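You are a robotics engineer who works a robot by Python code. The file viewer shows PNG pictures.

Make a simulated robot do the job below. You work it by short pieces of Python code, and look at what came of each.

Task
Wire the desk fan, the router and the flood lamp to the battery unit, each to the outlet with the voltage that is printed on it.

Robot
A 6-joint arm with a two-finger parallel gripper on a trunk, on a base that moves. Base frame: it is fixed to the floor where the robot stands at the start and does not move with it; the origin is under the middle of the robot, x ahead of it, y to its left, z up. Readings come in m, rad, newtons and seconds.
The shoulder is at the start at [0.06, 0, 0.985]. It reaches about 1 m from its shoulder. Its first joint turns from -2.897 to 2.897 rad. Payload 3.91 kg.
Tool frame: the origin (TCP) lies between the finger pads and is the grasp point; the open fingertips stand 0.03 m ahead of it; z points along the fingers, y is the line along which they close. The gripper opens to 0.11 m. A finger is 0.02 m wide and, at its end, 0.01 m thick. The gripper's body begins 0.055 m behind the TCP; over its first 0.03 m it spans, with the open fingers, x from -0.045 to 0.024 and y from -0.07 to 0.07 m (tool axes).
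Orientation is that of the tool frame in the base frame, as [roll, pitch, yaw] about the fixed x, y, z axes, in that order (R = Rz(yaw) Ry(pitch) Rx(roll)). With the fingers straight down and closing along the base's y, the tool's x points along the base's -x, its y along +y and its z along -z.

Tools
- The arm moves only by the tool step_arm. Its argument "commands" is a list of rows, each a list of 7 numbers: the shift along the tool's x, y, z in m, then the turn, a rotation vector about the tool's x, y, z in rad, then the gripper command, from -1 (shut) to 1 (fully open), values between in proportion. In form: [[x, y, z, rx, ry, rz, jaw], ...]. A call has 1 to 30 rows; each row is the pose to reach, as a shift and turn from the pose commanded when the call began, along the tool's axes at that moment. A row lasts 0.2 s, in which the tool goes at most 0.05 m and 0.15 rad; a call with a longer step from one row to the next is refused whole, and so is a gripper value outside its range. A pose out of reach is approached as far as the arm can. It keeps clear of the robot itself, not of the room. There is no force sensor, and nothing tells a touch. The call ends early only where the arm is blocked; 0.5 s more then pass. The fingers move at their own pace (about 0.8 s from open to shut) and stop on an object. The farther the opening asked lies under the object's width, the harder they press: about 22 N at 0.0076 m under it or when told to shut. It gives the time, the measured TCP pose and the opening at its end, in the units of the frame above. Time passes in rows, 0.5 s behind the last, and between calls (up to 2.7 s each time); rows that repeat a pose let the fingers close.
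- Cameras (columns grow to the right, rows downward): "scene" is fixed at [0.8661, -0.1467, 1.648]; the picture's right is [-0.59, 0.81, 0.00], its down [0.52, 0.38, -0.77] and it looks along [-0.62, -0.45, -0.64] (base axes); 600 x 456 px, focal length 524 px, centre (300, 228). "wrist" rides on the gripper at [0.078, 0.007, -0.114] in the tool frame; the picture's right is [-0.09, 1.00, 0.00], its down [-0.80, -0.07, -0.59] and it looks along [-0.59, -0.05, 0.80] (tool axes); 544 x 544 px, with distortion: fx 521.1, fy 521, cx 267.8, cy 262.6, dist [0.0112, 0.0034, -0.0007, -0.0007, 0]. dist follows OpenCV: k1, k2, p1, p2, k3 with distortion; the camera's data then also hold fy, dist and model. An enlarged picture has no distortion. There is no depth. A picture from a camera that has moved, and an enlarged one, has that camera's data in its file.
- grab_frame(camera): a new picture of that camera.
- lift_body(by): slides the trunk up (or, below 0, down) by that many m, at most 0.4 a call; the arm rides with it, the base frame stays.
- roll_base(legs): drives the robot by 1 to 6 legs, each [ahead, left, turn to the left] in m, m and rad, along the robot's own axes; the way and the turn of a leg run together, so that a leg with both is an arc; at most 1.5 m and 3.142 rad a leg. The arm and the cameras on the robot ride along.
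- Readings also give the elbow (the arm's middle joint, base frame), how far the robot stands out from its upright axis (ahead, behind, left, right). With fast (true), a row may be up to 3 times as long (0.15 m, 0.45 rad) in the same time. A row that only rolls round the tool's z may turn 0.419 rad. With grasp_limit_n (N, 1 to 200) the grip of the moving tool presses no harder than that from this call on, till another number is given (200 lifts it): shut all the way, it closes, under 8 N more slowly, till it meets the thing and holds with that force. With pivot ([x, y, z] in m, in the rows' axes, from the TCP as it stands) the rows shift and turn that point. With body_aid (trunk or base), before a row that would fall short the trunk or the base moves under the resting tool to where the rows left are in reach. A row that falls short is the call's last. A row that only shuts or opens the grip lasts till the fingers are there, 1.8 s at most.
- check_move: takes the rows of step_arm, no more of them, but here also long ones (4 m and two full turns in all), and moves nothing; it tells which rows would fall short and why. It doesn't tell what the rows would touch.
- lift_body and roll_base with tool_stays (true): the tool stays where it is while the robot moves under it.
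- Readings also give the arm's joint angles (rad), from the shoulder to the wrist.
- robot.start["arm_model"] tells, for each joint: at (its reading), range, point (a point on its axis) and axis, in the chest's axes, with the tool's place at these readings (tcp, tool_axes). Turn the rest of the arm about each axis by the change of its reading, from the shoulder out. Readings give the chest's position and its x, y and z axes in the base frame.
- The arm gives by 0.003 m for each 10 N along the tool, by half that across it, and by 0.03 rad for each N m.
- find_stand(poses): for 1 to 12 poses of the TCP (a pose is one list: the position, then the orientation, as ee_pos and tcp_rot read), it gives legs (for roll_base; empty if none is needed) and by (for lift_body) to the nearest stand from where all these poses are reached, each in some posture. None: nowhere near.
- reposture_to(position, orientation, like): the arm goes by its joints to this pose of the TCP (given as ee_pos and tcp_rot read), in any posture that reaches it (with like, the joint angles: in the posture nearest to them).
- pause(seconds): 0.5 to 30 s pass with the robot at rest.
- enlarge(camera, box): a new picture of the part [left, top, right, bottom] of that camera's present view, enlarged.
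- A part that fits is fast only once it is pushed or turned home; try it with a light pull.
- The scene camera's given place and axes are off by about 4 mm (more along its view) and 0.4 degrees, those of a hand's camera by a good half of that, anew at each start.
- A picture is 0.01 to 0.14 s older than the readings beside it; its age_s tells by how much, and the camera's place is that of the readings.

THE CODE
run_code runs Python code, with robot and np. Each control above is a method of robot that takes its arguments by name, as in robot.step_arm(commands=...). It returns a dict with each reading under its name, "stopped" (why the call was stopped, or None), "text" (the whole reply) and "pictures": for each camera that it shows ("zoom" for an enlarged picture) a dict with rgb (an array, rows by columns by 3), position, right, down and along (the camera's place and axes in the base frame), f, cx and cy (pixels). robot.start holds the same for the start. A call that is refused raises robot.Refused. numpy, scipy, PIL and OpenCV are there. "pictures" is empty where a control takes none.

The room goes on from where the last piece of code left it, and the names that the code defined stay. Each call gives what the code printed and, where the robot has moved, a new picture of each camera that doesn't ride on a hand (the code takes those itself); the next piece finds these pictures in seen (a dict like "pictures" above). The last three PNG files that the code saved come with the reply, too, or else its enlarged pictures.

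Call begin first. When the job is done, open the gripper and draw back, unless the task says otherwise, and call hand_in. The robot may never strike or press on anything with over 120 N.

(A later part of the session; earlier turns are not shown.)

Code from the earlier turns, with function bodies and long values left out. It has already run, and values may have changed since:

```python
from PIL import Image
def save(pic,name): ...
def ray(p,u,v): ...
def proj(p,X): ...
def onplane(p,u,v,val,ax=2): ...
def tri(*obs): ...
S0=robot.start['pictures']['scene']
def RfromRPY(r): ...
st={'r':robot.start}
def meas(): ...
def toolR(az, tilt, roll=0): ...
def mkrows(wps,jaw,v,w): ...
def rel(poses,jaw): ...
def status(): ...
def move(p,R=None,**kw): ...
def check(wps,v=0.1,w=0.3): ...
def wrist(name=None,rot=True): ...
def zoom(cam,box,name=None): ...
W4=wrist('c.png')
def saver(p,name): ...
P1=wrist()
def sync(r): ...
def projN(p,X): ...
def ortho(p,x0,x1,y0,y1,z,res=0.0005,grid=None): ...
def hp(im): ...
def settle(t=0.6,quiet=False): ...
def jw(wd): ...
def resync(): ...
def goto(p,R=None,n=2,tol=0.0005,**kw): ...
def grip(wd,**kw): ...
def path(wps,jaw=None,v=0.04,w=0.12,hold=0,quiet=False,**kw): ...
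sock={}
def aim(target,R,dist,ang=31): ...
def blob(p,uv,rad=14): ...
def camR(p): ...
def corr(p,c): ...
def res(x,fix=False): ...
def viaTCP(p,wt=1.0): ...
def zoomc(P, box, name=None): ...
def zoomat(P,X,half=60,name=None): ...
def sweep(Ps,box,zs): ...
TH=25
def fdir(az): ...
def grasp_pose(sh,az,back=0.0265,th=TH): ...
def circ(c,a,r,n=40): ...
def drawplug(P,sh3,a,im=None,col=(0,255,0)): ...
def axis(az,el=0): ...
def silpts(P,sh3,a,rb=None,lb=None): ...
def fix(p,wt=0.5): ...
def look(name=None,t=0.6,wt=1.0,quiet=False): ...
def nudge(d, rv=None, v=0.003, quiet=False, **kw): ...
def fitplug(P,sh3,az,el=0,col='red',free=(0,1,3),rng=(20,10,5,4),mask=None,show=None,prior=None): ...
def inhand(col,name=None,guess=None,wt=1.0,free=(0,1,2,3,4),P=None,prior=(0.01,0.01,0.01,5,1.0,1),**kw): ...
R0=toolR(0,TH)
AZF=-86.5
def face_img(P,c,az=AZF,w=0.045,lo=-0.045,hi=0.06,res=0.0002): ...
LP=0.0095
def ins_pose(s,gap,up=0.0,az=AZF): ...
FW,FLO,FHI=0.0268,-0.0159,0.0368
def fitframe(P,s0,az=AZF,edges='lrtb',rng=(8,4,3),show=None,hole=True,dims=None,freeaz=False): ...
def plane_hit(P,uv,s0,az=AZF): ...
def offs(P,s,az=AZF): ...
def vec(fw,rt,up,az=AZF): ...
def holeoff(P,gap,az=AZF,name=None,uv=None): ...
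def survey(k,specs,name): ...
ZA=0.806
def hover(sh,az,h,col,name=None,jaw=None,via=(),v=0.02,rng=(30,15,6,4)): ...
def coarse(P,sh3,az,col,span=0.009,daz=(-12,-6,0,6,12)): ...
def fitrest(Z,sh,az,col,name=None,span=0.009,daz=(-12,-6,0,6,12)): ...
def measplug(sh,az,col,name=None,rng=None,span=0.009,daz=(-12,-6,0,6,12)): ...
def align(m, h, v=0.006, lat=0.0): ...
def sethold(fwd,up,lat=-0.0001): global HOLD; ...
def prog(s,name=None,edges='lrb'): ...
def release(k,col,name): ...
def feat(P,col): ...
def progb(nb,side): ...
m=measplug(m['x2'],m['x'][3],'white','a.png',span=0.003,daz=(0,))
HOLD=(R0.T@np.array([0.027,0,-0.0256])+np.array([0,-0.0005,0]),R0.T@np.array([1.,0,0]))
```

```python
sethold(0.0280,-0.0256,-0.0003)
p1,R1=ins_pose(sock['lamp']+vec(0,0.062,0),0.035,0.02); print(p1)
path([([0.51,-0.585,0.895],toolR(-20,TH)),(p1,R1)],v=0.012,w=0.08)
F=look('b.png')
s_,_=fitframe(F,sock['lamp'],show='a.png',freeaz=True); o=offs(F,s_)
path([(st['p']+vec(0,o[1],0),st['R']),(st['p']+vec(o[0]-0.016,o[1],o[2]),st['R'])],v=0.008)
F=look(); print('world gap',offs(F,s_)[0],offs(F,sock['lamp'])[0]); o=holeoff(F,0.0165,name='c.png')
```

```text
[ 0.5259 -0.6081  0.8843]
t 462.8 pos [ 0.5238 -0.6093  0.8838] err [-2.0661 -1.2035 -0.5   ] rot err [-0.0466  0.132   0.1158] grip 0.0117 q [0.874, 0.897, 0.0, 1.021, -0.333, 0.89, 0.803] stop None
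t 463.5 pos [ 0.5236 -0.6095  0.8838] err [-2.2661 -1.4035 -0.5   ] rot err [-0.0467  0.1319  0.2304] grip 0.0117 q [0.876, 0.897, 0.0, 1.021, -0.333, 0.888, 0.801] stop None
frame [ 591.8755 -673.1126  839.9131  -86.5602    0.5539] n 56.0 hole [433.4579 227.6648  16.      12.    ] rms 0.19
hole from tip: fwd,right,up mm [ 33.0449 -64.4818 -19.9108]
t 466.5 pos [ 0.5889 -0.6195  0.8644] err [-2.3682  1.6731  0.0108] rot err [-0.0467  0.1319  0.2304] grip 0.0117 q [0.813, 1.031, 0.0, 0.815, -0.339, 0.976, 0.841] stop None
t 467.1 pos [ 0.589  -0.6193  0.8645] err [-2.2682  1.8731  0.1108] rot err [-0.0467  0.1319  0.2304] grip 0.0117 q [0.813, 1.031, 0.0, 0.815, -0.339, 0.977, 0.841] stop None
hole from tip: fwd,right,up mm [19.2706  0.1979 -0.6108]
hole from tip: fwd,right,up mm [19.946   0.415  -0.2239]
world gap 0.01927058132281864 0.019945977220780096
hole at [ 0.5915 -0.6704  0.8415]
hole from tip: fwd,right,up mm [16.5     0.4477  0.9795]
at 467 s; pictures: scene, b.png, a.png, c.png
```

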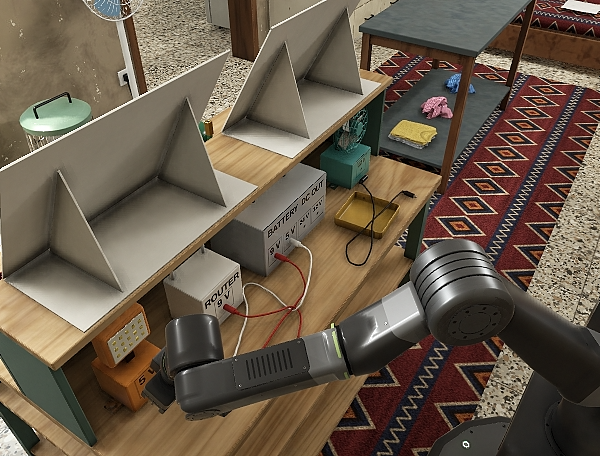

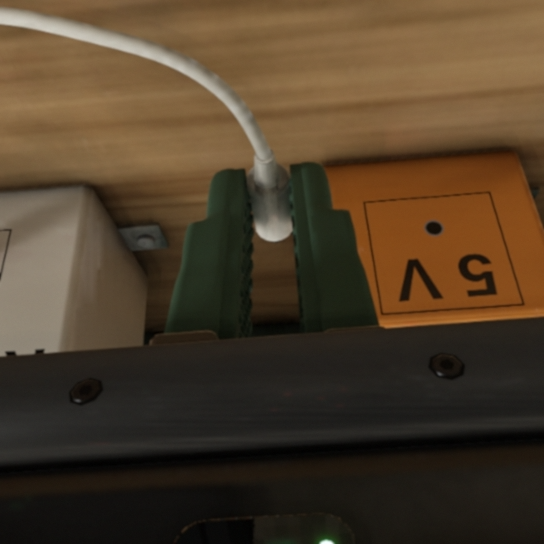

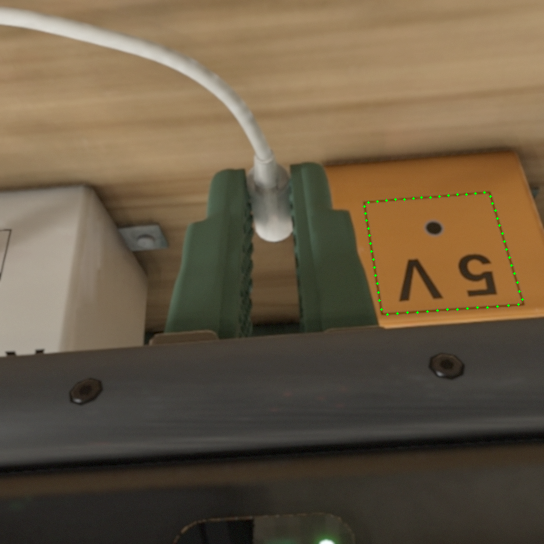

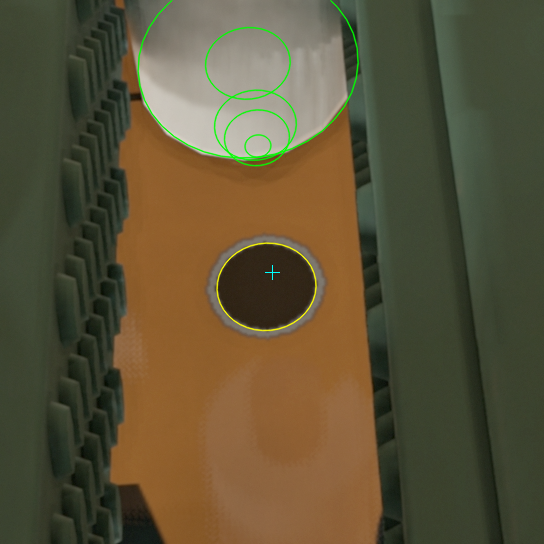

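```python
nudge(vec(0.009,0.0002,0.0002),v=0.002)
im=prog(sock['lamp'],'a.png')
F=look(quiet=True)
def corners(F,gap):
    pt,Rt=F['tcp']; tip=pt+Rt@(HOLD[0]+LP*HOLD[1]); s0=tip+fdir(AZF)*gap
    Z=zoomat(F,s0+[0,0,FLO],100,'t.png'); print('expected corners',proj(Z,s0+vec(0,FW,FLO)),proj(Z,s0+vec(0,-FW,FLO))); return Z
Zc=corners(F,0.009)
o=holeoff(F,0.009,name='b.png')
```

```text
t 468.3 pos [ 0.5897 -0.629   0.8641] err [-1.9181  1.1685 -0.4892] rot err [-0.0467  0.1319  0.2304] grip 0.0117 q [0.822, 1.051, 0.0, 0.775, -0.33, 0.993, 0.824] stop None
  read-cmd fwd -1.5 hole from tip: fwd,right,up mm [10.4149  0.6336 -0.0239]
expected corners [ 81.5083 287.6749] [464.7555 260.7322]
hole at [ 0.5921 -0.6724  0.8409]
hole from tip: fwd,right,up mm [9.     0.1551 0.5915]
at 470 s; pictures: scene, a.png, t.png, b.png
```

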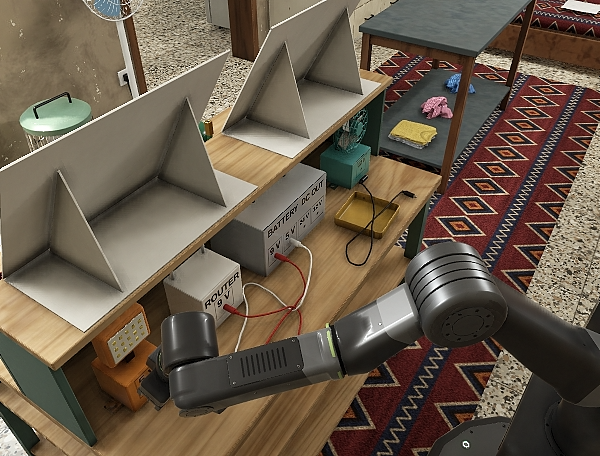

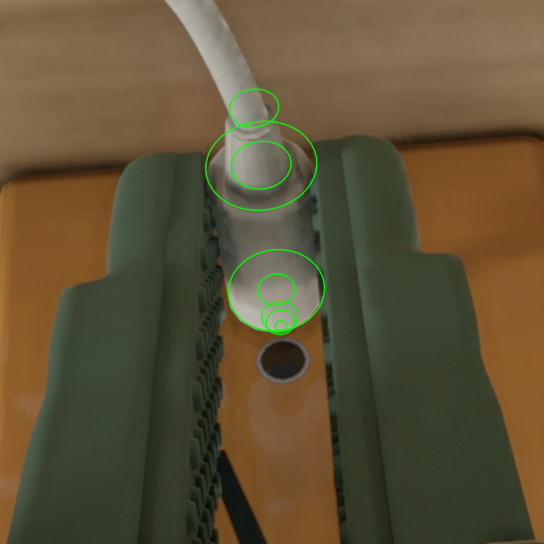

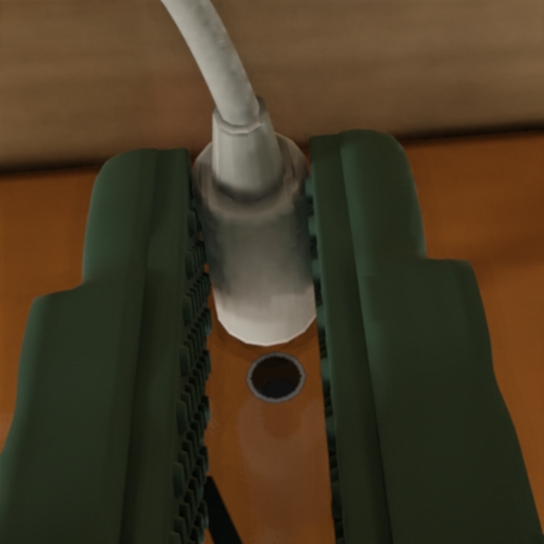

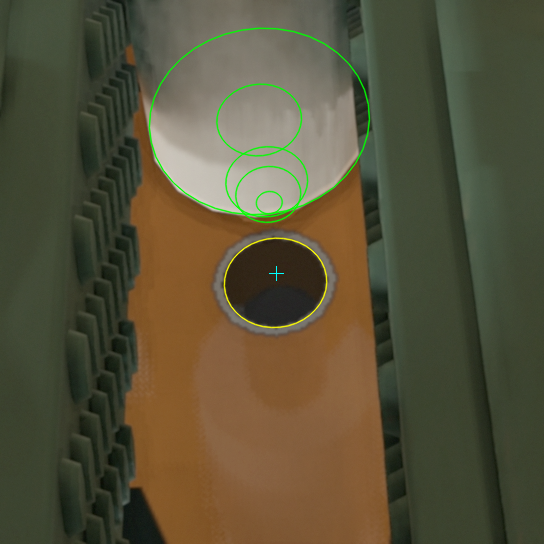

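```python
ims=[]
for d,v_ in ((vec(0.004,0,0.0002),0.002),(vec(0.008,0,0),0.0015),(vec(0.004,0,0),0.001)):
    nudge(d,v=v_,quiet=True); ims.append(prog(sock['lamp'])[80:400])
Image.fromarray(np.hstack(ims)).save('a.png')
```

```text
read-cmd fwd -1.2 hole from tip: fwd,right,up mm [ 6.1534 -0.128   0.5761]
  read-cmd fwd -2.1 hole from tip: fwd,right,up mm [-0.8622  0.1618 -0.7524]
  read-cmd fwd -4.0 hole from tip: fwd,right,up mm [-2.8037  1.3946 -1.8468]
at 475 s; pictures: scene, a.png
```

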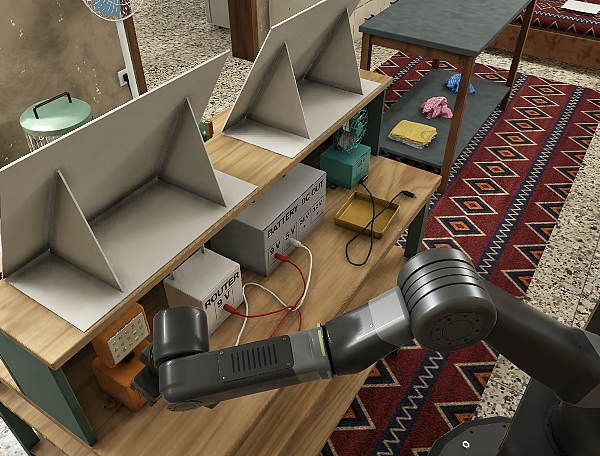

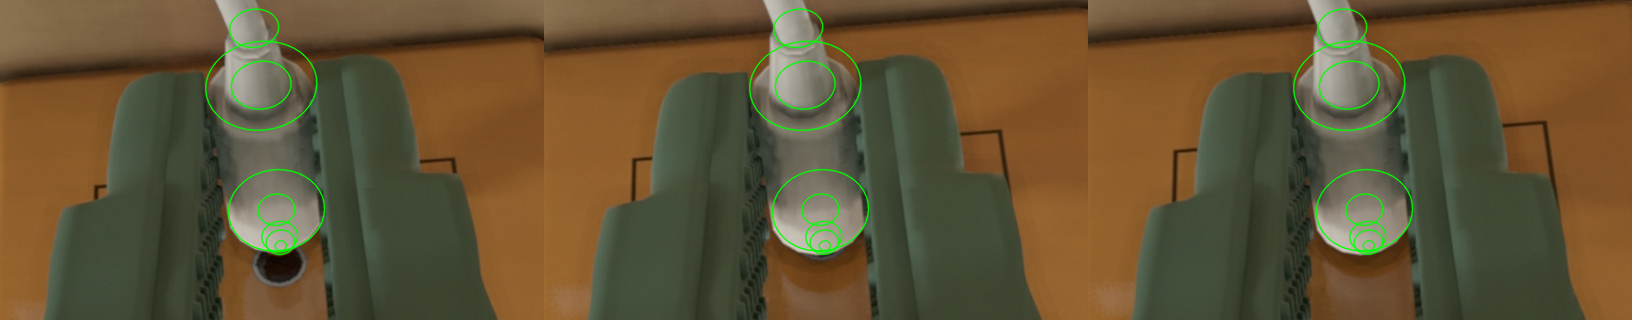

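```python
ims=[]
for i in range(3):
    nudge(vec(0.0025,0,0),v=0.001,quiet=True); ims.append(prog(sock['lamp'])[80:400])
Image.fromarray(np.hstack(ims)).save('a.png')
```

```text
read-cmd fwd -4.2 hole from tip: fwd,right,up mm [-5.1841  0.7668 -1.417 ]
  read-cmd fwd -6.5 hole from tip: fwd,right,up mm [-5.3361  0.785  -1.449 ]
  read-cmd fwd -8.7 hole from tip: fwd,right,up mm [-5.433   0.8894 -1.3412]
at 479 s; pictures: scene, a.png
```

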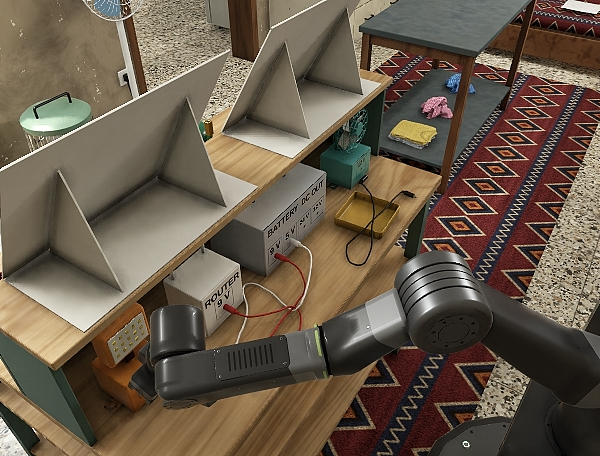

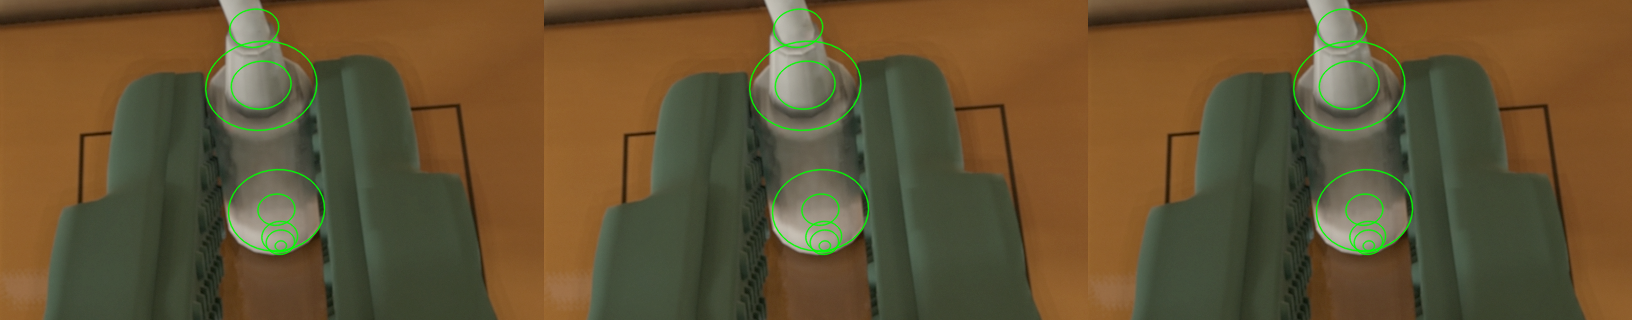

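```python
ims=[]
nudge(vec(-0.0065,0,0),v=0.002,quiet=True); ims.append(prog(sock['lamp'])[80:400])
nudge(vec(-0.0015,0,0),v=0.001,quiet=True); ims.append(prog(sock['lamp'])[80:400])
nudge(vec(0.003,0,0),v=0.001,quiet=True); ims.append(prog(sock['lamp'])[80:400])
Image.fromarray(np.hstack(ims)).save('a.png')
release('lamp','white','b.png')
```

```text
read-cmd fwd -2.8 hole from tip: fwd,right,up mm [-5.2526  0.7371 -1.4593]
  read-cmd fwd -1.4 hole from tip: fwd,right,up mm [-5.2428  0.7495 -1.4977]
  read-cmd fwd -4.3 hole from tip: fwd,right,up mm [-5.2114  0.8332 -1.491 ]
t 484.3 pos [ 0.5926 -0.6475  0.8651] err [-0.1475  1.134   0.3108] rot err [-0.3292  0.0624  0.0252] grip 0.0278 q [0.836, 1.093, 0.0, 0.688, -0.319, 1.028, 0.794] stop None
frame [ 591.5449 -672.9607  841.4369  -86.7109    0.7333] n 54.0 hole None rms 0.37
fit [  0.5918  -0.6729   0.8414 -86.6761   0.       0.0065] rms 0.36 | shoulder from TCP fwd,toolY,up mm [ 67.0917  -1.466  -63.4631] daz 0.4
shoulder gap mm 0.08870148929683773
at 488 s; pictures: scene, a.png, b.png
```

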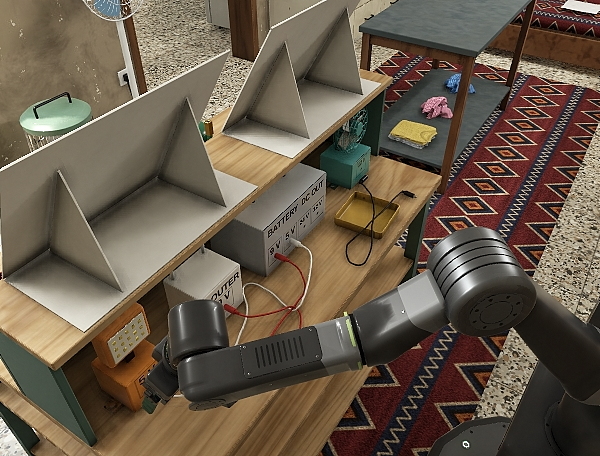

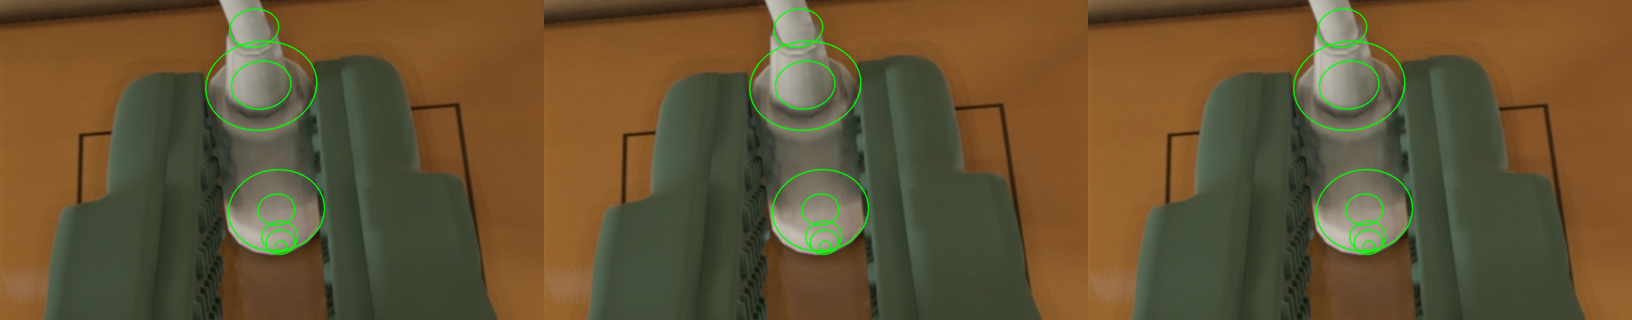

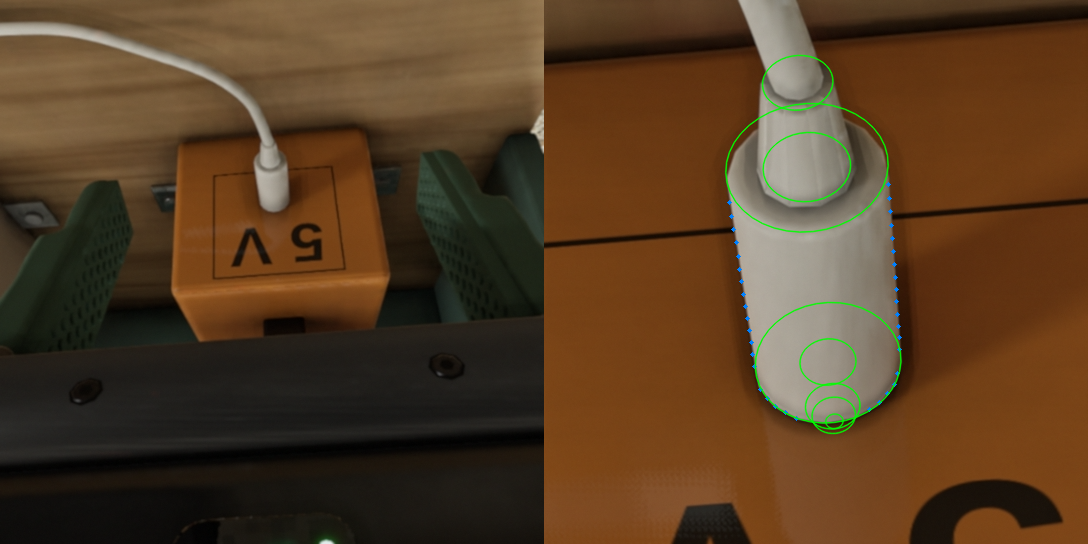

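```python
nudge(vec(-0.06,0,0.05),v=0.02,quiet=True)
path([([0.4,-0.5,1.0],toolR(AZF,15)),([0.0,-0.52,1.0],toolR(AZF,5))],jaw=1.0)
r=robot.roll_base(legs=[[-0.13,0.0,0]]); sync(r)
move([-0.19,-0.565,0.97],toolR(AZF,0))
H1=look('a.png',wt=0.5)
Image.fromarray(ortho(H1,-0.34,-0.04,-0.75,-0.53,0.806,res=0.0004,grid=0.02)).save('b.png')
```

```text
t 493.2 pos [-0.001  -0.5203  1.0001] err [-1.  -0.3  0.1] rot err [-0.3409  0.1837  0.2747] grip 0.1096 q [1.754, 0.536, 0.0, 1.182, 0.019, 1.332, -0.251] stop None
time: 494.8
ee_pos: [-0.1316, -0.5207, 1.0]
tcp_rot: [-3.138, 0.093, 1.637]
grip_width: 0.1096
joint angles: [1.754, 0.534, 0.0, 1.182, 0.021, 1.332, -0.253]
elbow: [-0.0053, -0.1713, 1.3102]
trunk travel left (down, up): [-0.329, 0.211]
robot x, y, heading: [-0.03, 0.005, 0.009]
stands out: [0.28, 0.28, 0.28, 0.565]
chest position: [-0.0325, 0.0024, 0.9133]
chest axes: [[1.0, 0.003, 0.001], [-0.003, 1.0, 0.0017], [-0.001, -0.0017, 1.0]]
t 495.6 pos [-0.191  -0.5667  0.9707] err [-1.  -1.7  0.7] rot err [0.1129 0.0304 0.064 ] grip 0.1096 q [1.831, 0.74, 0.0, 0.937, 0.0, 1.464, -0.319] stop None
t 496.2 pos [-0.1906 -0.5669  0.9704] err [-0.6 -1.9  0.4] rot err [0.1129 0.0304 0.064 ] grip 0.1096 q [1.831, 0.742, 0.0, 0.937, -0.002, 1.461, -0.319] stop None
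at 496 s; pictures: scene, a.png, b.png
```

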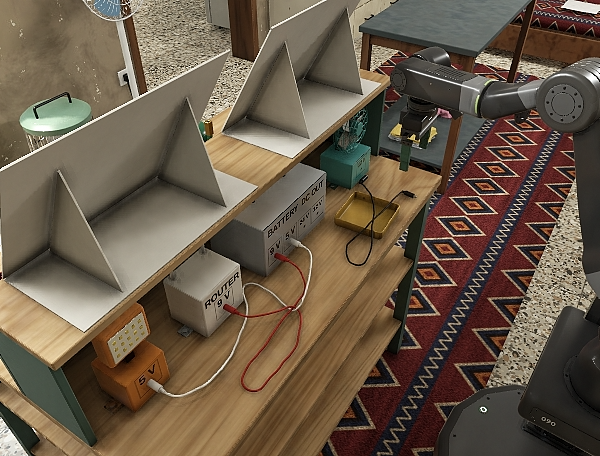

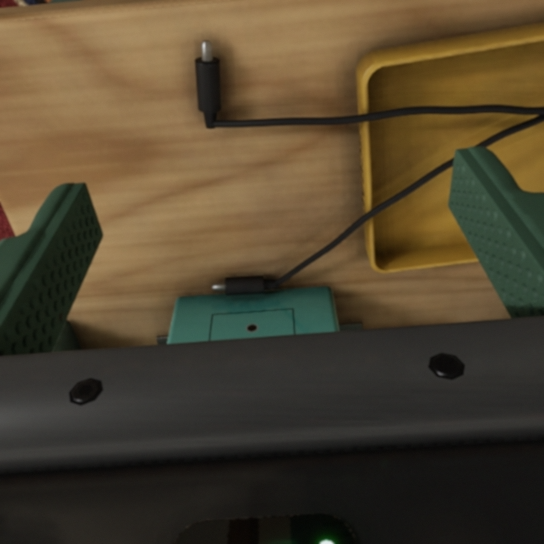

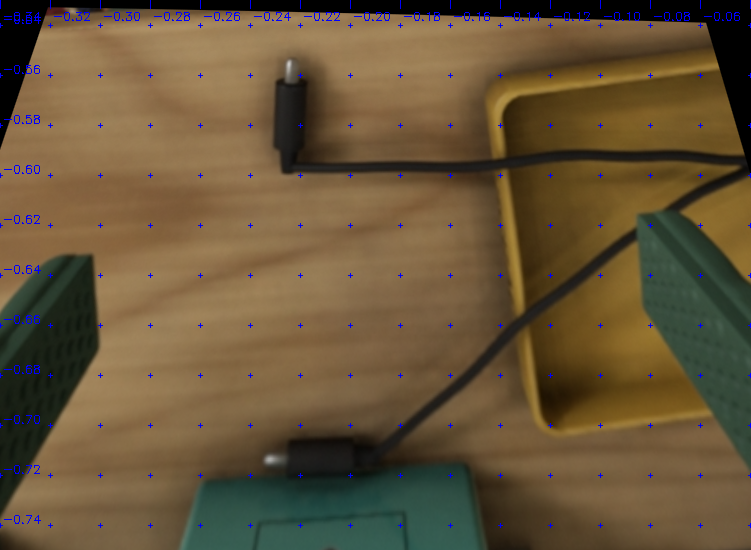

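```python
Rv=toolR(-91,0)
path([([-0.2237,-0.574,0.90],Rv),([-0.2237,-0.574,0.855],Rv)],jaw=jw(0.028),v=0.02)
P=look('b.png'); Z=zoomat(P,[-0.2237,-0.576,ZA],75)
m=fitrest(Z,[-0.2237,-0.5625],89,'black','a.png',span=0.005,daz=(-4,0,4))
```

```text
t 498.0 pos [-0.2233 -0.5728  0.8559] err [0.4 1.2 0.9] rot err [-0.1773 -0.3174  0.0381] grip 0.028 q [1.88, 0.881, 0.0, 1.018, 0.005, 1.239, -0.291] stop None
t 498.6 pos [-0.2232 -0.5743  0.8558] err [ 0.5 -0.3  0.8] rot err [-0.29   -0.2009  0.0382] grip 0.028 q [1.88, 0.881, 0.0, 1.016, 0.005, 1.241, -0.291] stop None
fit [-0.2222 -0.5614  0.806  87.7537  0.      0.0065] rms 1.73 | shoulder from TCP fwd,toolY,up mm [-10.0486   0.6178 -49.8   ] daz 143.02
fit [-0.2224 -0.5637  0.7999 87.5768  0.      0.0065] rms 0.39 | shoulder from TCP fwd,toolY,up mm [ -8.1981   0.4537 -55.8838] daz 142.84
read-cmd [ 0.5 -0.3  0.8]
at 499 s; pictures: scene, b.png, a.png
```

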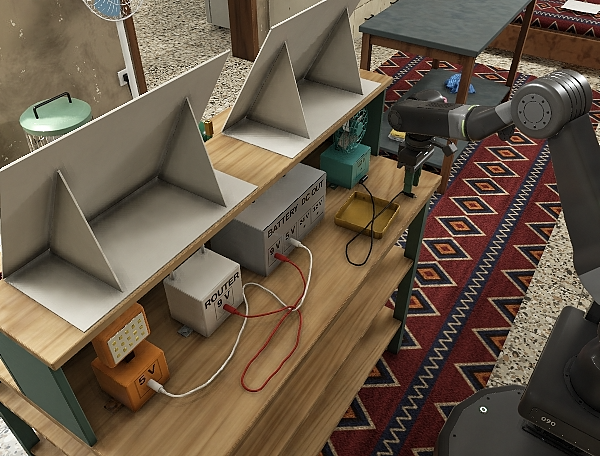

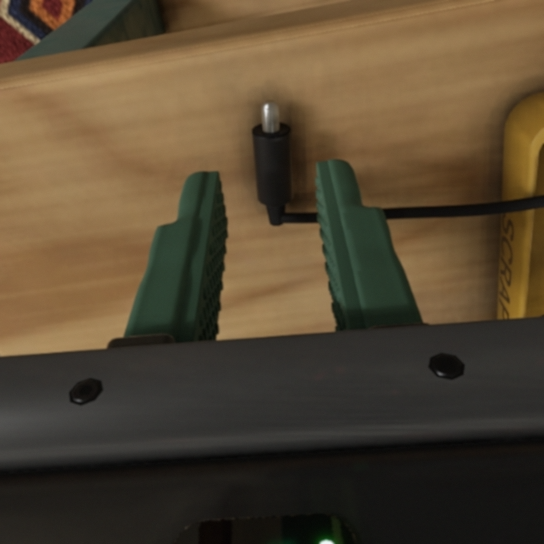

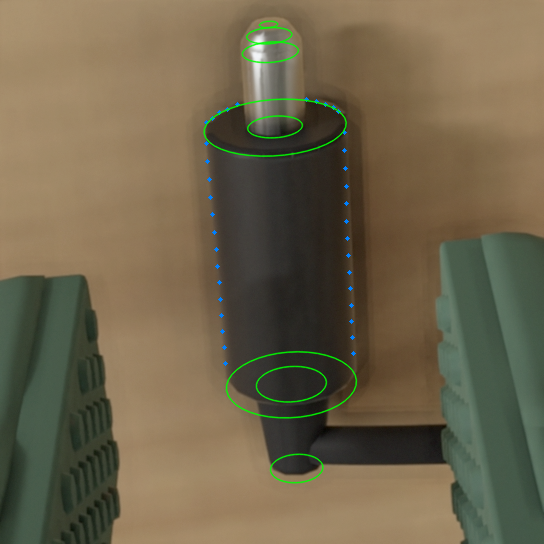

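```python
path([([-0.223,-0.574,0.8312],Rv)],v=0.004)
grip(0)
nudge([0,0,0.005],v=0.003)
path([([-0.235,-0.585,0.836],toolR(-46,0)),([-0.248,-0.602,0.836],toolR(0,0))],v=0.004,w=0.08)
nudge([0,0,-0.0046],v=0.002)
grip(0.03)
P=look('a.png')
nudge([0,0,0.07],v=0.015)
P=look('b.png')
```

```text
t 500.0 pos [-0.2217 -0.5737  0.8328] err [1.3 0.3 1.6] rot err [-0.29   -0.2009  0.0382] grip 0.028 q [1.878, 0.908, 0.0, 1.038, 0.005, 1.192, -0.29] stop None
t 500.8 pos [-0.2226 -0.5737  0.8329] err [0.4 0.3 1.7] rot err [-0.1773 -0.3174  0.0381] grip 0.0115 q [1.88, 0.908, 0.0, 1.038, 0.005, 1.194, -0.291] stop None
t 501.6 pos [-0.2226 -0.5745  0.8355] err [ 0.4 -0.5 -0.7] rot err [-0.1773 -0.3174  0.0381] grip 0.0115 q [1.88, 0.904, 0.0, 1.033, 0.005, 1.203, -0.291] stop None
t 506.1 pos [-0.2481 -0.6034  0.8357] err [-0.1 -1.4 -0.3] rot err [0.2058 0.0001 0.034 ] grip 0.0115 q [1.901, 0.983, 0.0, 0.878, 0.0, 1.281, -1.897] stop None
t 507.0 pos [-0.2479 -0.6019  0.8328] err [0.1 0.1 1.4] rot err [ 0.2058 -0.0002 -0.0913] grip 0.0115 q [1.901, 0.988, 0.0, 0.88, 0.0, 1.274, -1.895] stop None
t 507.8 pos [-0.248  -0.6023  0.8328] err [ 0.  -0.3  1.4] rot err [ 0.3203 -0.1148 -0.0909] grip 0.0293 q [1.901, 0.99, 0.0, 0.876, 0.0, 1.278, -1.897] stop None
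t 508.5 pos [-0.248  -0.6023  0.8328] err [ 0.  -0.3  1.4] rot err [ 0.3203 -0.1148 -0.0909] grip 0.0293 q [1.901, 0.99, 0.0, 0.876, 0.0, 1.278, -1.895] stop None
t 509.9 pos [-0.2484 -0.6027  0.9023] err [-0.4 -0.7  0.9] rot err [ 0.3203 -0.1148 -0.0909] grip 0.0293 q [1.901, 0.927, 0.0, 0.794, 0.0, 1.422, -1.897] stop None
t 510.5 pos [-0.2493 -0.6017  0.9022] err [-1.3  0.3  0.8] rot err [ 0.3203 -0.1148 -0.0909] grip 0.0293 q [1.902, 0.925, 0.0, 0.798, 0.0, 1.421, -1.897] stop None
at 510 s; pictures: scene, a.png, b.png
```

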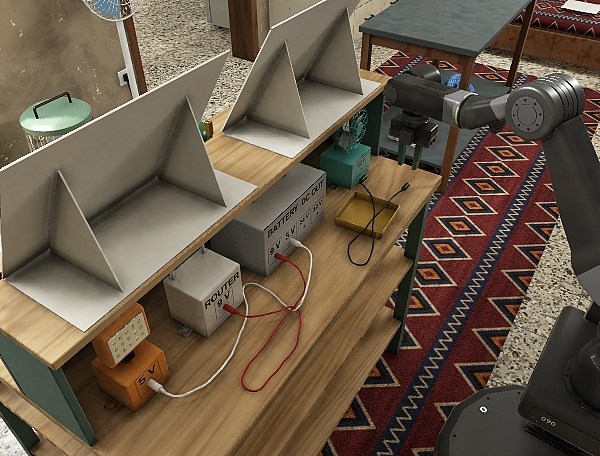

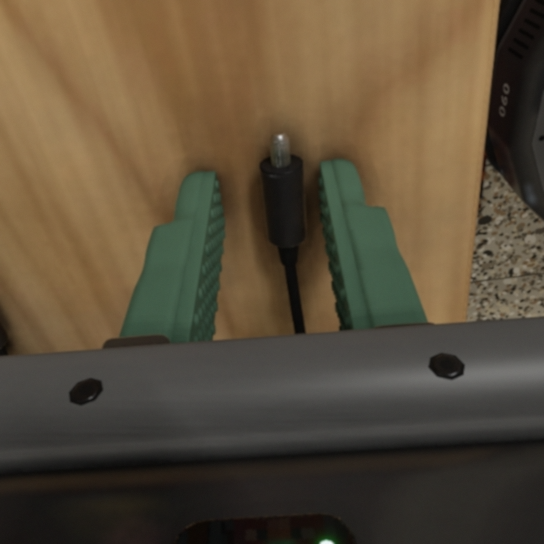

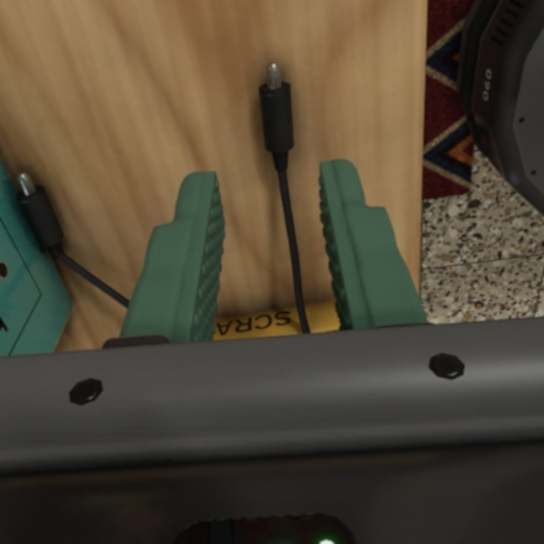

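```python
Z=zoomat(P,[-0.248,-0.6,ZA],70); m=fitrest(Z,[-0.2605,-0.600],179,'black',span=0.005,daz=(-4,0,4))
nudge([0,0.02,0.04],v=0.02,jaw=1.0,quiet=True)
PF=survey('fan',[(-65,25,0.29),(-86,30,0.27),(-112,25,0.29)],'a.png')
m=hover(m['x'][:2],m['x'][3]-360,0.03,'black','b.png',jaw=jw(0.024),via=[([-0.23,-0.6,0.92],toolR(-150,TH))],v=0.02)
```

```text
fit [ -0.2612  -0.5989   0.806  180.3043   0.       0.0065] rms 1.46 | shoulder from TCP fwd,toolY,up mm [ -1.3313   2.2881 -96.2   ] daz 110.07
fit [ -0.2591  -0.5989   0.7993 180.2701   0.       0.0065] rms 0.33 | shoulder from TCP fwd,toolY,up mm [  -0.6555    2.2269 -102.8574] daz 110.04
read-cmd [-1.3  0.3  0.8]
[280.7348 204.4857  10.       8.    ]
[280.4875 203.5984  12.      10.    ]
[273.7876 203.3299   9.       9.    ]
fan tri [-0.2079 -0.7175  0.8399] [0.7032 0.3688 0.3373]
frame [-214.6731 -702.9395  853.7276  -93.0448    3.3393] n 54.0 hole [280.7354 204.4861  10.       8.    ] rms 1.56
frame [-208.0247 -715.9518  840.5398  -86.5054    0.5469] n 56.0 hole [280.4875 203.5984  12.      10.    ] rms 0.17
frame [-200.136  -699.8069  854.7452  -80.7793   -1.9639] n 54.0 hole [273.7901 203.3272   9.       9.    ] rms 1.55
t 521.1 pos [-0.2339 -0.6007  0.8636] err [ 0.2521 -1.9883  2.1   ] rot err [-0.2386  0.0375 -0.1357] grip 0.0245 q [1.763, 0.899, 0.0, 1.108, -0.489, 1.091, 1.599] stop None
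fit [  -0.2598   -0.5977    0.806  -179.8267    0.        0.0065] rms 1.04 | shoulder from TCP fwd,toolY,up mm [ 25.857   -3.1912 -57.6   ] daz -0.35
fit [  -0.2624   -0.5975    0.8039 -179.7916    0.        0.0065] rms 0.67 | shoulder from TCP fwd,toolY,up mm [ 28.4867  -3.3492 -59.6855] daz -0.31
read-cmd [ 0.2521 -1.8883  2.1   ]
at 522 s; pictures: scene, t.png, a.png, b.png
```

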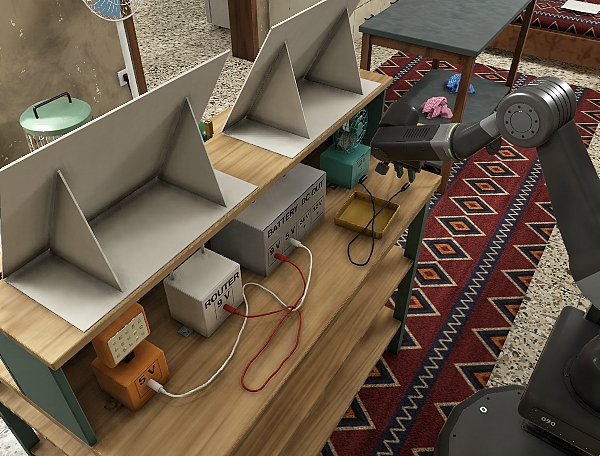

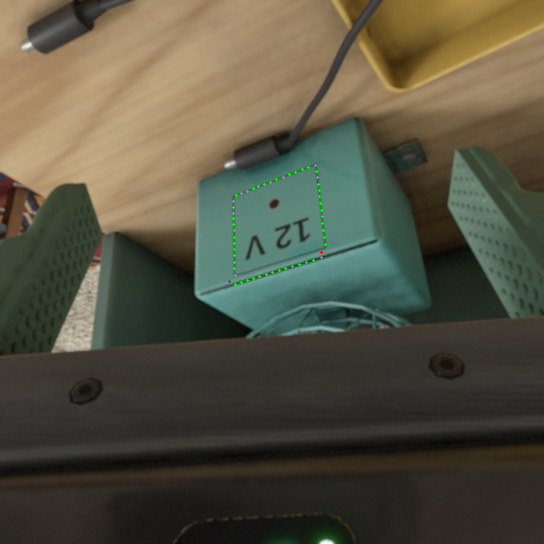

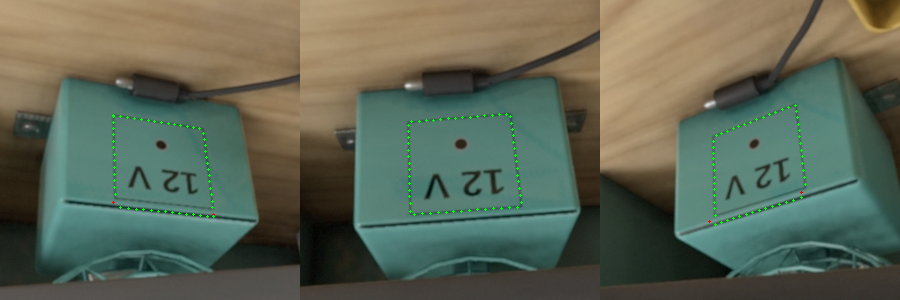

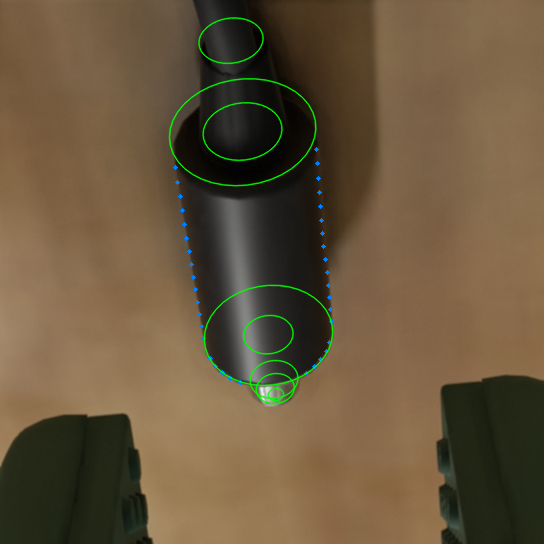

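```python
sock['fan']=np.array([-0.208,-0.7168,0.840])
m['x2'][2]+=0.0012
align(m,0.012)
m=measplug(m['x'],m['x'][3],'black','a.png',span=0.004,daz=(0,)); print(st['p'])
```

```text
move mm [  1.2964   3.0222 -19.9427] daz -0.349614814353032
t 523.0 pos [-0.2315 -0.5945  0.8427] err [1.3557 1.1895 1.1427] rot err [-0.1347  0.0381  0.28  ] grip 0.0245 q [1.763, 0.913, 0.0, 1.152, -0.504, 1.042, 1.628] stop None
fit [  -0.2604   -0.5971    0.806  -179.8563    0.        0.0065] rms 0.83 | shoulder from TCP fwd,toolY,up mm [ 29.0471   2.0139 -37.    ] daz -0.38
fit [  -0.2619   -0.5971    0.8051 -179.8663    0.        0.0065] rms 0.72 | shoulder from TCP fwd,toolY,up mm [ 30.4869   1.9716 -37.9301] daz -0.39
read-cmd [1.4557 0.7895 1.4427]
[-0.2329 -0.5957  0.8416]
at 524 s; pictures: scene, a.png
```

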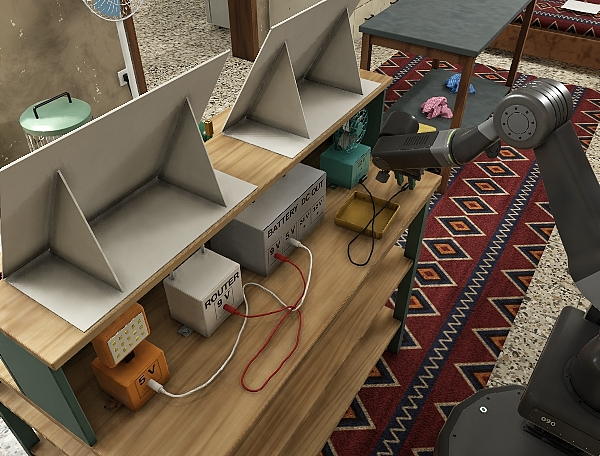

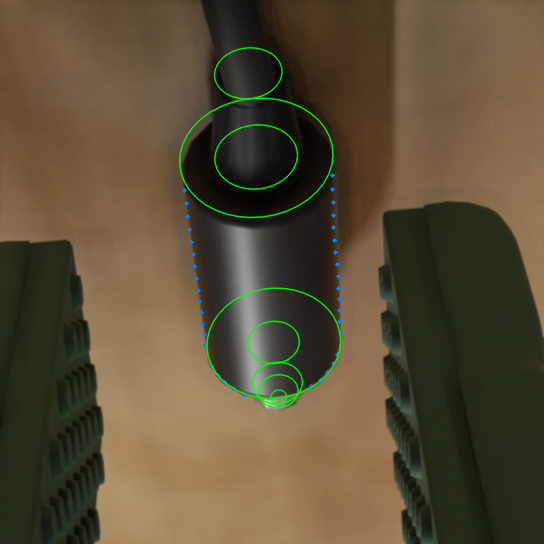

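```python
nudge(fdir(180)*0.0015+m['Rt'][:,1]*0.0017+np.array([0,0,-0.0112]),v=0.003)
m=measplug(m['x'],m['x'][3],'black','a.png',span=0.003,daz=(0,))
```

```text
t 524.7 pos [-0.2325 -0.5974  0.8318] err [ 1.8487 -0.0105  1.4387] rot err [-0.1347  0.0381  0.28  ] grip 0.0242 q [1.763, 0.932, 0.0, 1.147, -0.508, 1.026, 1.637] stop None
fit [  -0.26     -0.5973    0.806  -179.8219    0.        0.0065] rms 0.78 | shoulder from TCP fwd,toolY,up mm [ 27.5269  -0.3588 -25.7   ] daz -0.59
fit [  -0.2611   -0.5973    0.8054 -179.7322    0.        0.0065] rms 0.74 | shoulder from TCP fwd,toolY,up mm [ 28.5945  -0.3881 -26.3034] daz -0.5
read-cmd [ 1.8487 -0.0105  1.3387]
at 525 s; pictures: scene, a.png
```

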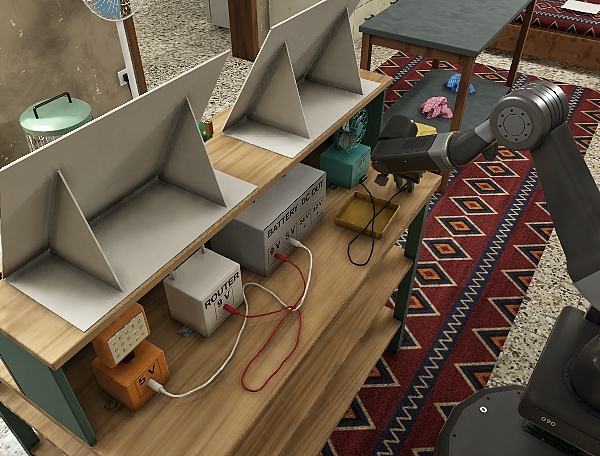

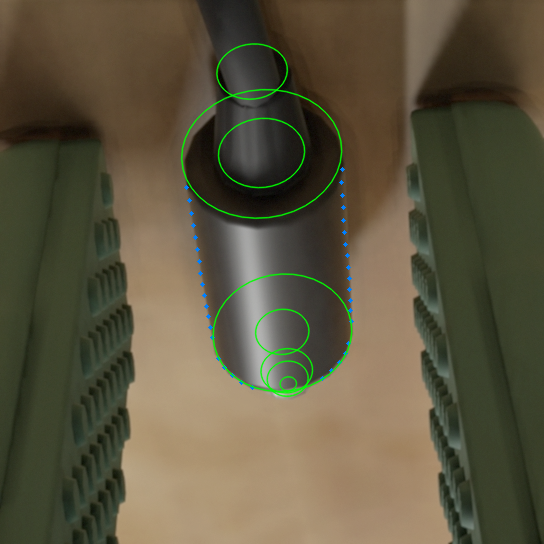

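```python
front=(m['x'][:2].copy(),m['x'][3]); front_cmd=(st['p'].copy(),st['R'].copy())
nudge([0,0,0.07],v=0.012)
path([([-0.16,-0.60,0.93],toolR(-150,0))],jaw=jw(0.07))
K1=look(wt=0.5)
path([([-0.08,-0.61,0.93],toolR(-110,0))])
K2=look('a.png',wt=0.5)
rows=[]
for z in (0.826,0.834):
    a=ortho(K1,-0.24,-0.02,-0.73,-0.56,z,grid=0.02); b=ortho(K2,-0.24,-0.02,-0.73,-0.56,z,grid=0.02)
    rows.append(np.hstack([a,b,(a//2+b//2)]))
Image.fromarray(np.vstack(rows)).save('b.png')
```

```text
t 527.0 pos [-0.2343 -0.5976  0.9012] err [ 0.0487 -0.2105  0.8387] rot err [-0.2905  0.0951  0.4102] grip 0.0246 q [1.763, 0.853, 0.0, 1.075, -0.471, 1.159, 1.557] stop None
t 528.8 pos [-0.1613 -0.6014  0.9316] err [-1.3 -1.4  1.6] rot err [-0.0836 -0.3799  0.3088] grip 0.0694 q [1.773, 0.819, 0.0, 0.908, 0.007, 1.41, 0.841] stop None
t 529.4 pos [-0.1615 -0.6013  0.9317] err [-1.5 -1.3  1.7] rot err [-0.191  -0.3094  0.1944] grip 0.0694 q [1.773, 0.819, 0.0, 0.908, 0.005, 1.41, 0.843] stop None
t 531.1 pos [-0.0786 -0.6088  0.9315] err [1.4 1.2 1.5] rot err [-0.1582 -0.1009  0.3594] grip 0.0694 q [1.641, 0.792, 0.0, 0.956, 0.0, 1.388, 0.276] stop None
t 531.7 pos [-0.0784 -0.6103  0.9313] err [ 1.6 -0.3  1.3] rot err [-0.0962  0.0709  0.1873] grip 0.0694 q [1.639, 0.796, 0.0, 0.951, -0.002, 1.391, 0.281] stop None
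at 532 s; pictures: scene, a.png, b.png
```

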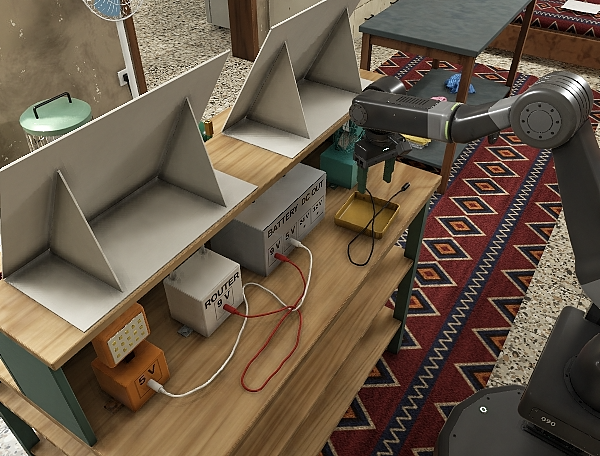

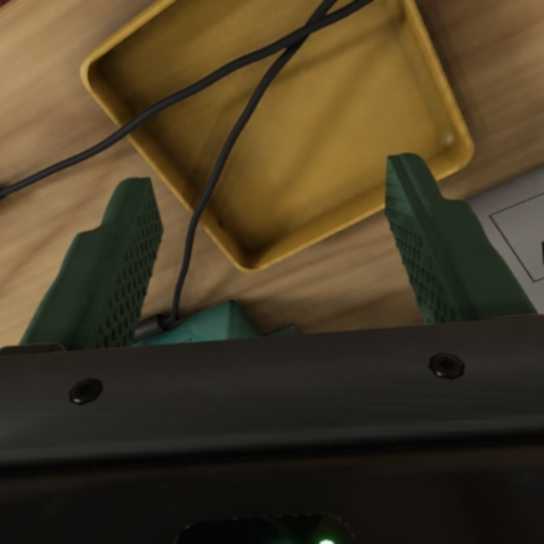

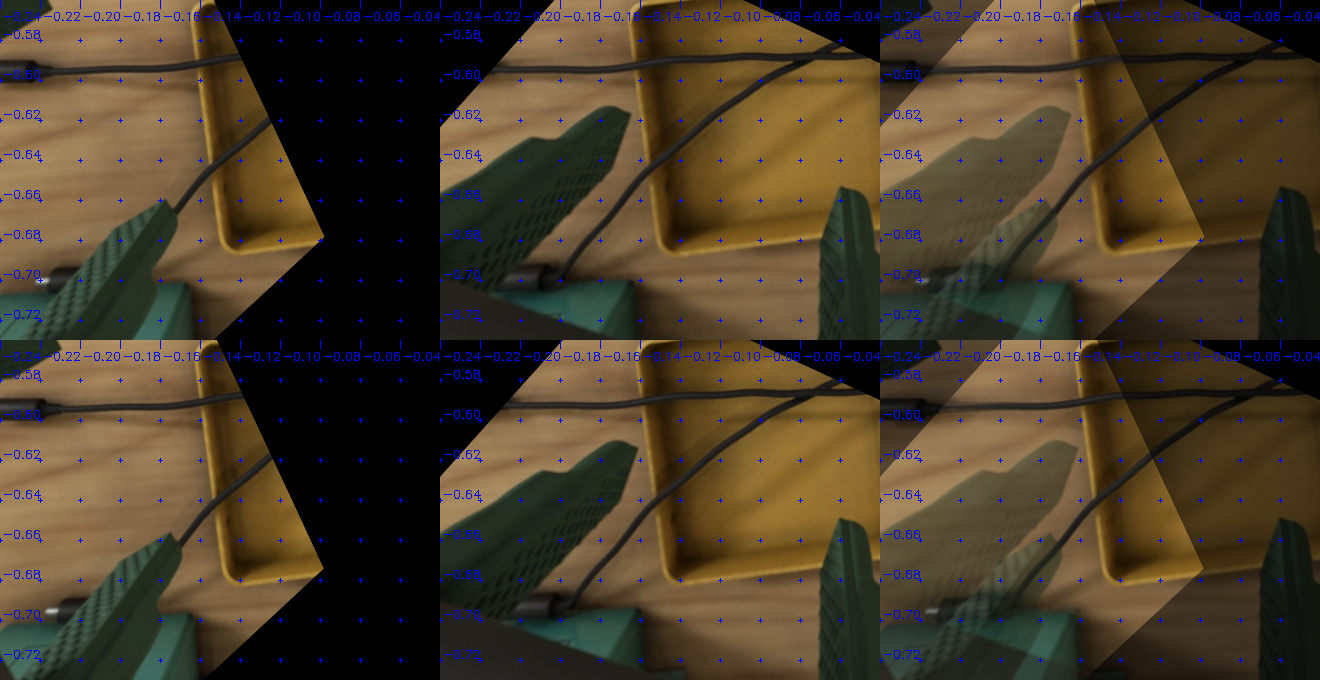

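```python
Rv=toolR(-140,0)
path([([-0.105,-0.619,0.91],Rv)],jaw=jw(0.018))
path([([-0.105,-0.619,0.875],Rv)],v=0.01)
P=look('a.png'); print(proj(P,[-0.105,-0.619,0.828]))
```

```text
t 533.2 pos [-0.1044 -0.6194  0.9104] err [ 0.6 -0.4  0.4] rot err [0.1137 0.0956 0.1643] grip 0.0183 q [1.677, 0.846, 0.0, 0.92, -0.003, 1.375, 0.768] stop None
t 534.5 pos [-0.104  -0.6194  0.8763] err [ 1.  -0.4  1.3] rot err [0.1137 0.0956 0.1643] grip 0.0183 q [1.679, 0.876, 0.0, 0.965, -0.003, 1.3, 0.766] stop None
t 535.1 pos [-0.1037 -0.6195  0.8762] err [ 1.3 -0.5  1.2] rot err [0.1137 0.0956 0.1643] grip 0.0183 q [1.677, 0.876, 0.0, 0.965, -0.003, 1.299, 0.766] stop None
[269.1232 170.3358]
at 535 s; pictures: scene, a.png
```

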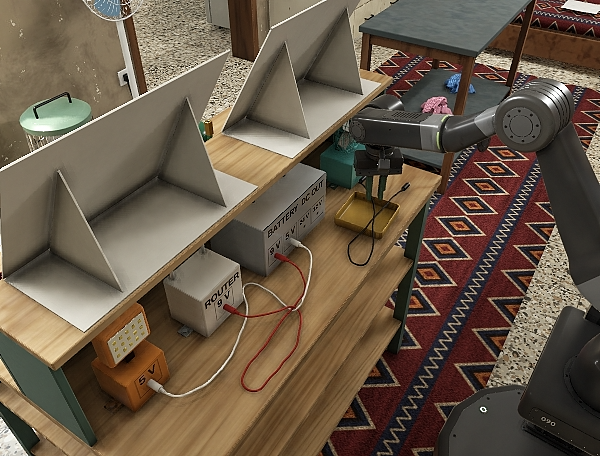

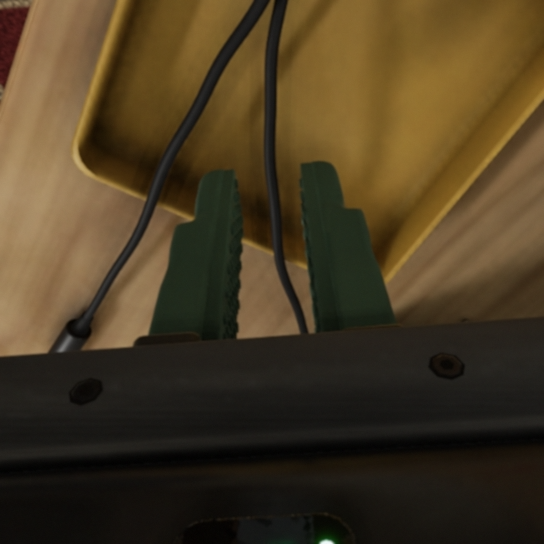

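```python
nudge([0,0,-0.026],v=0.006)
grip(0)
path([([-0.105,-0.615,0.872],Rv),([-0.125,-0.57,0.875],toolR(-130,0))],v=0.005)
P=look('a.png'); zoom('scene',[330,150,440,240],'b.png');
```

```text
t 536.3 pos [-0.1047 -0.6186  0.8476] err [ 0.3  0.4 -1.4] rot err [0.1137 0.0956 0.1643] grip 0.0183 q [1.679, 0.904, 0.0, 0.995, -0.003, 1.243, 0.766] stop None
t 537.1 pos [-0.1046 -0.6189  0.848 ] err [ 0.4  0.1 -1. ] rot err [0.1874 0.008  0.1645] grip 0.0031 q [1.679, 0.906, 0.0, 0.991, -0.002, 1.246, 0.766] stop None
t 540.4 pos [-0.1254 -0.5703  0.876 ] err [-0.4 -0.3  1. ] rot err [-0.0222  0.0628  0.2484] grip 0.0031 q [1.723, 0.785, 0.0, 1.136, -0.002, 1.218, 0.548] stop None
t 541.0 pos [-0.1252 -0.5704  0.876 ] err [-0.2 -0.4  1. ] rot err [0.1393 0.0771 0.1339] grip 0.0031 q [1.723, 0.785, 0.0, 1.136, -0.002, 1.218, 0.548] stop None
at 541 s; pictures: scene, a.png, b.png
```

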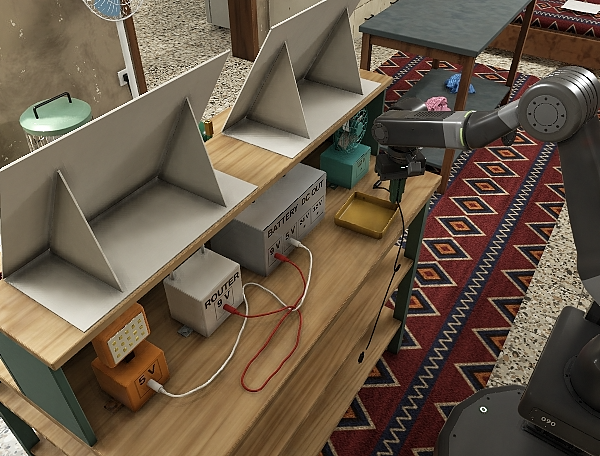

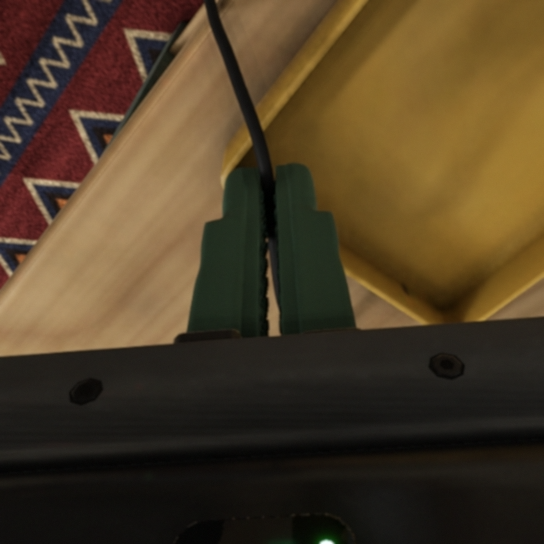

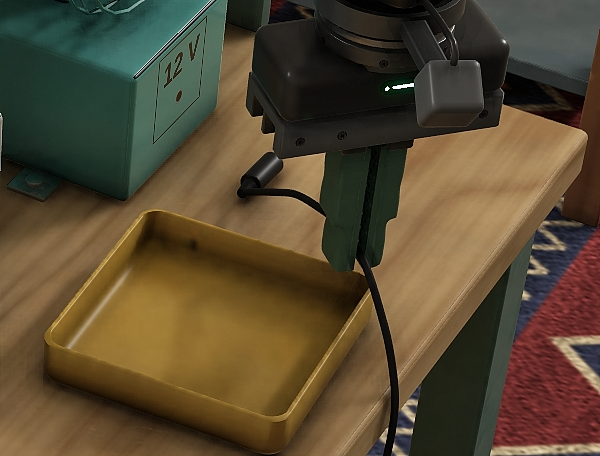

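```python
settle(3)
zoom('scene',[300,180,480,400],'a.png');
zoom('scene',[320,290,420,390],'b.png');
```

```text
t 547.2 pos [-0.1252 -0.5704  0.876 ] err [-0.2 -0.4  1. ] rot err [0.1393 0.0771 0.1339] grip 0.0031 q [1.723, 0.785, 0.0, 1.136, -0.002, 1.22, 0.548] stop None
at 548 s; pictures: scene, a.png, b.png
```

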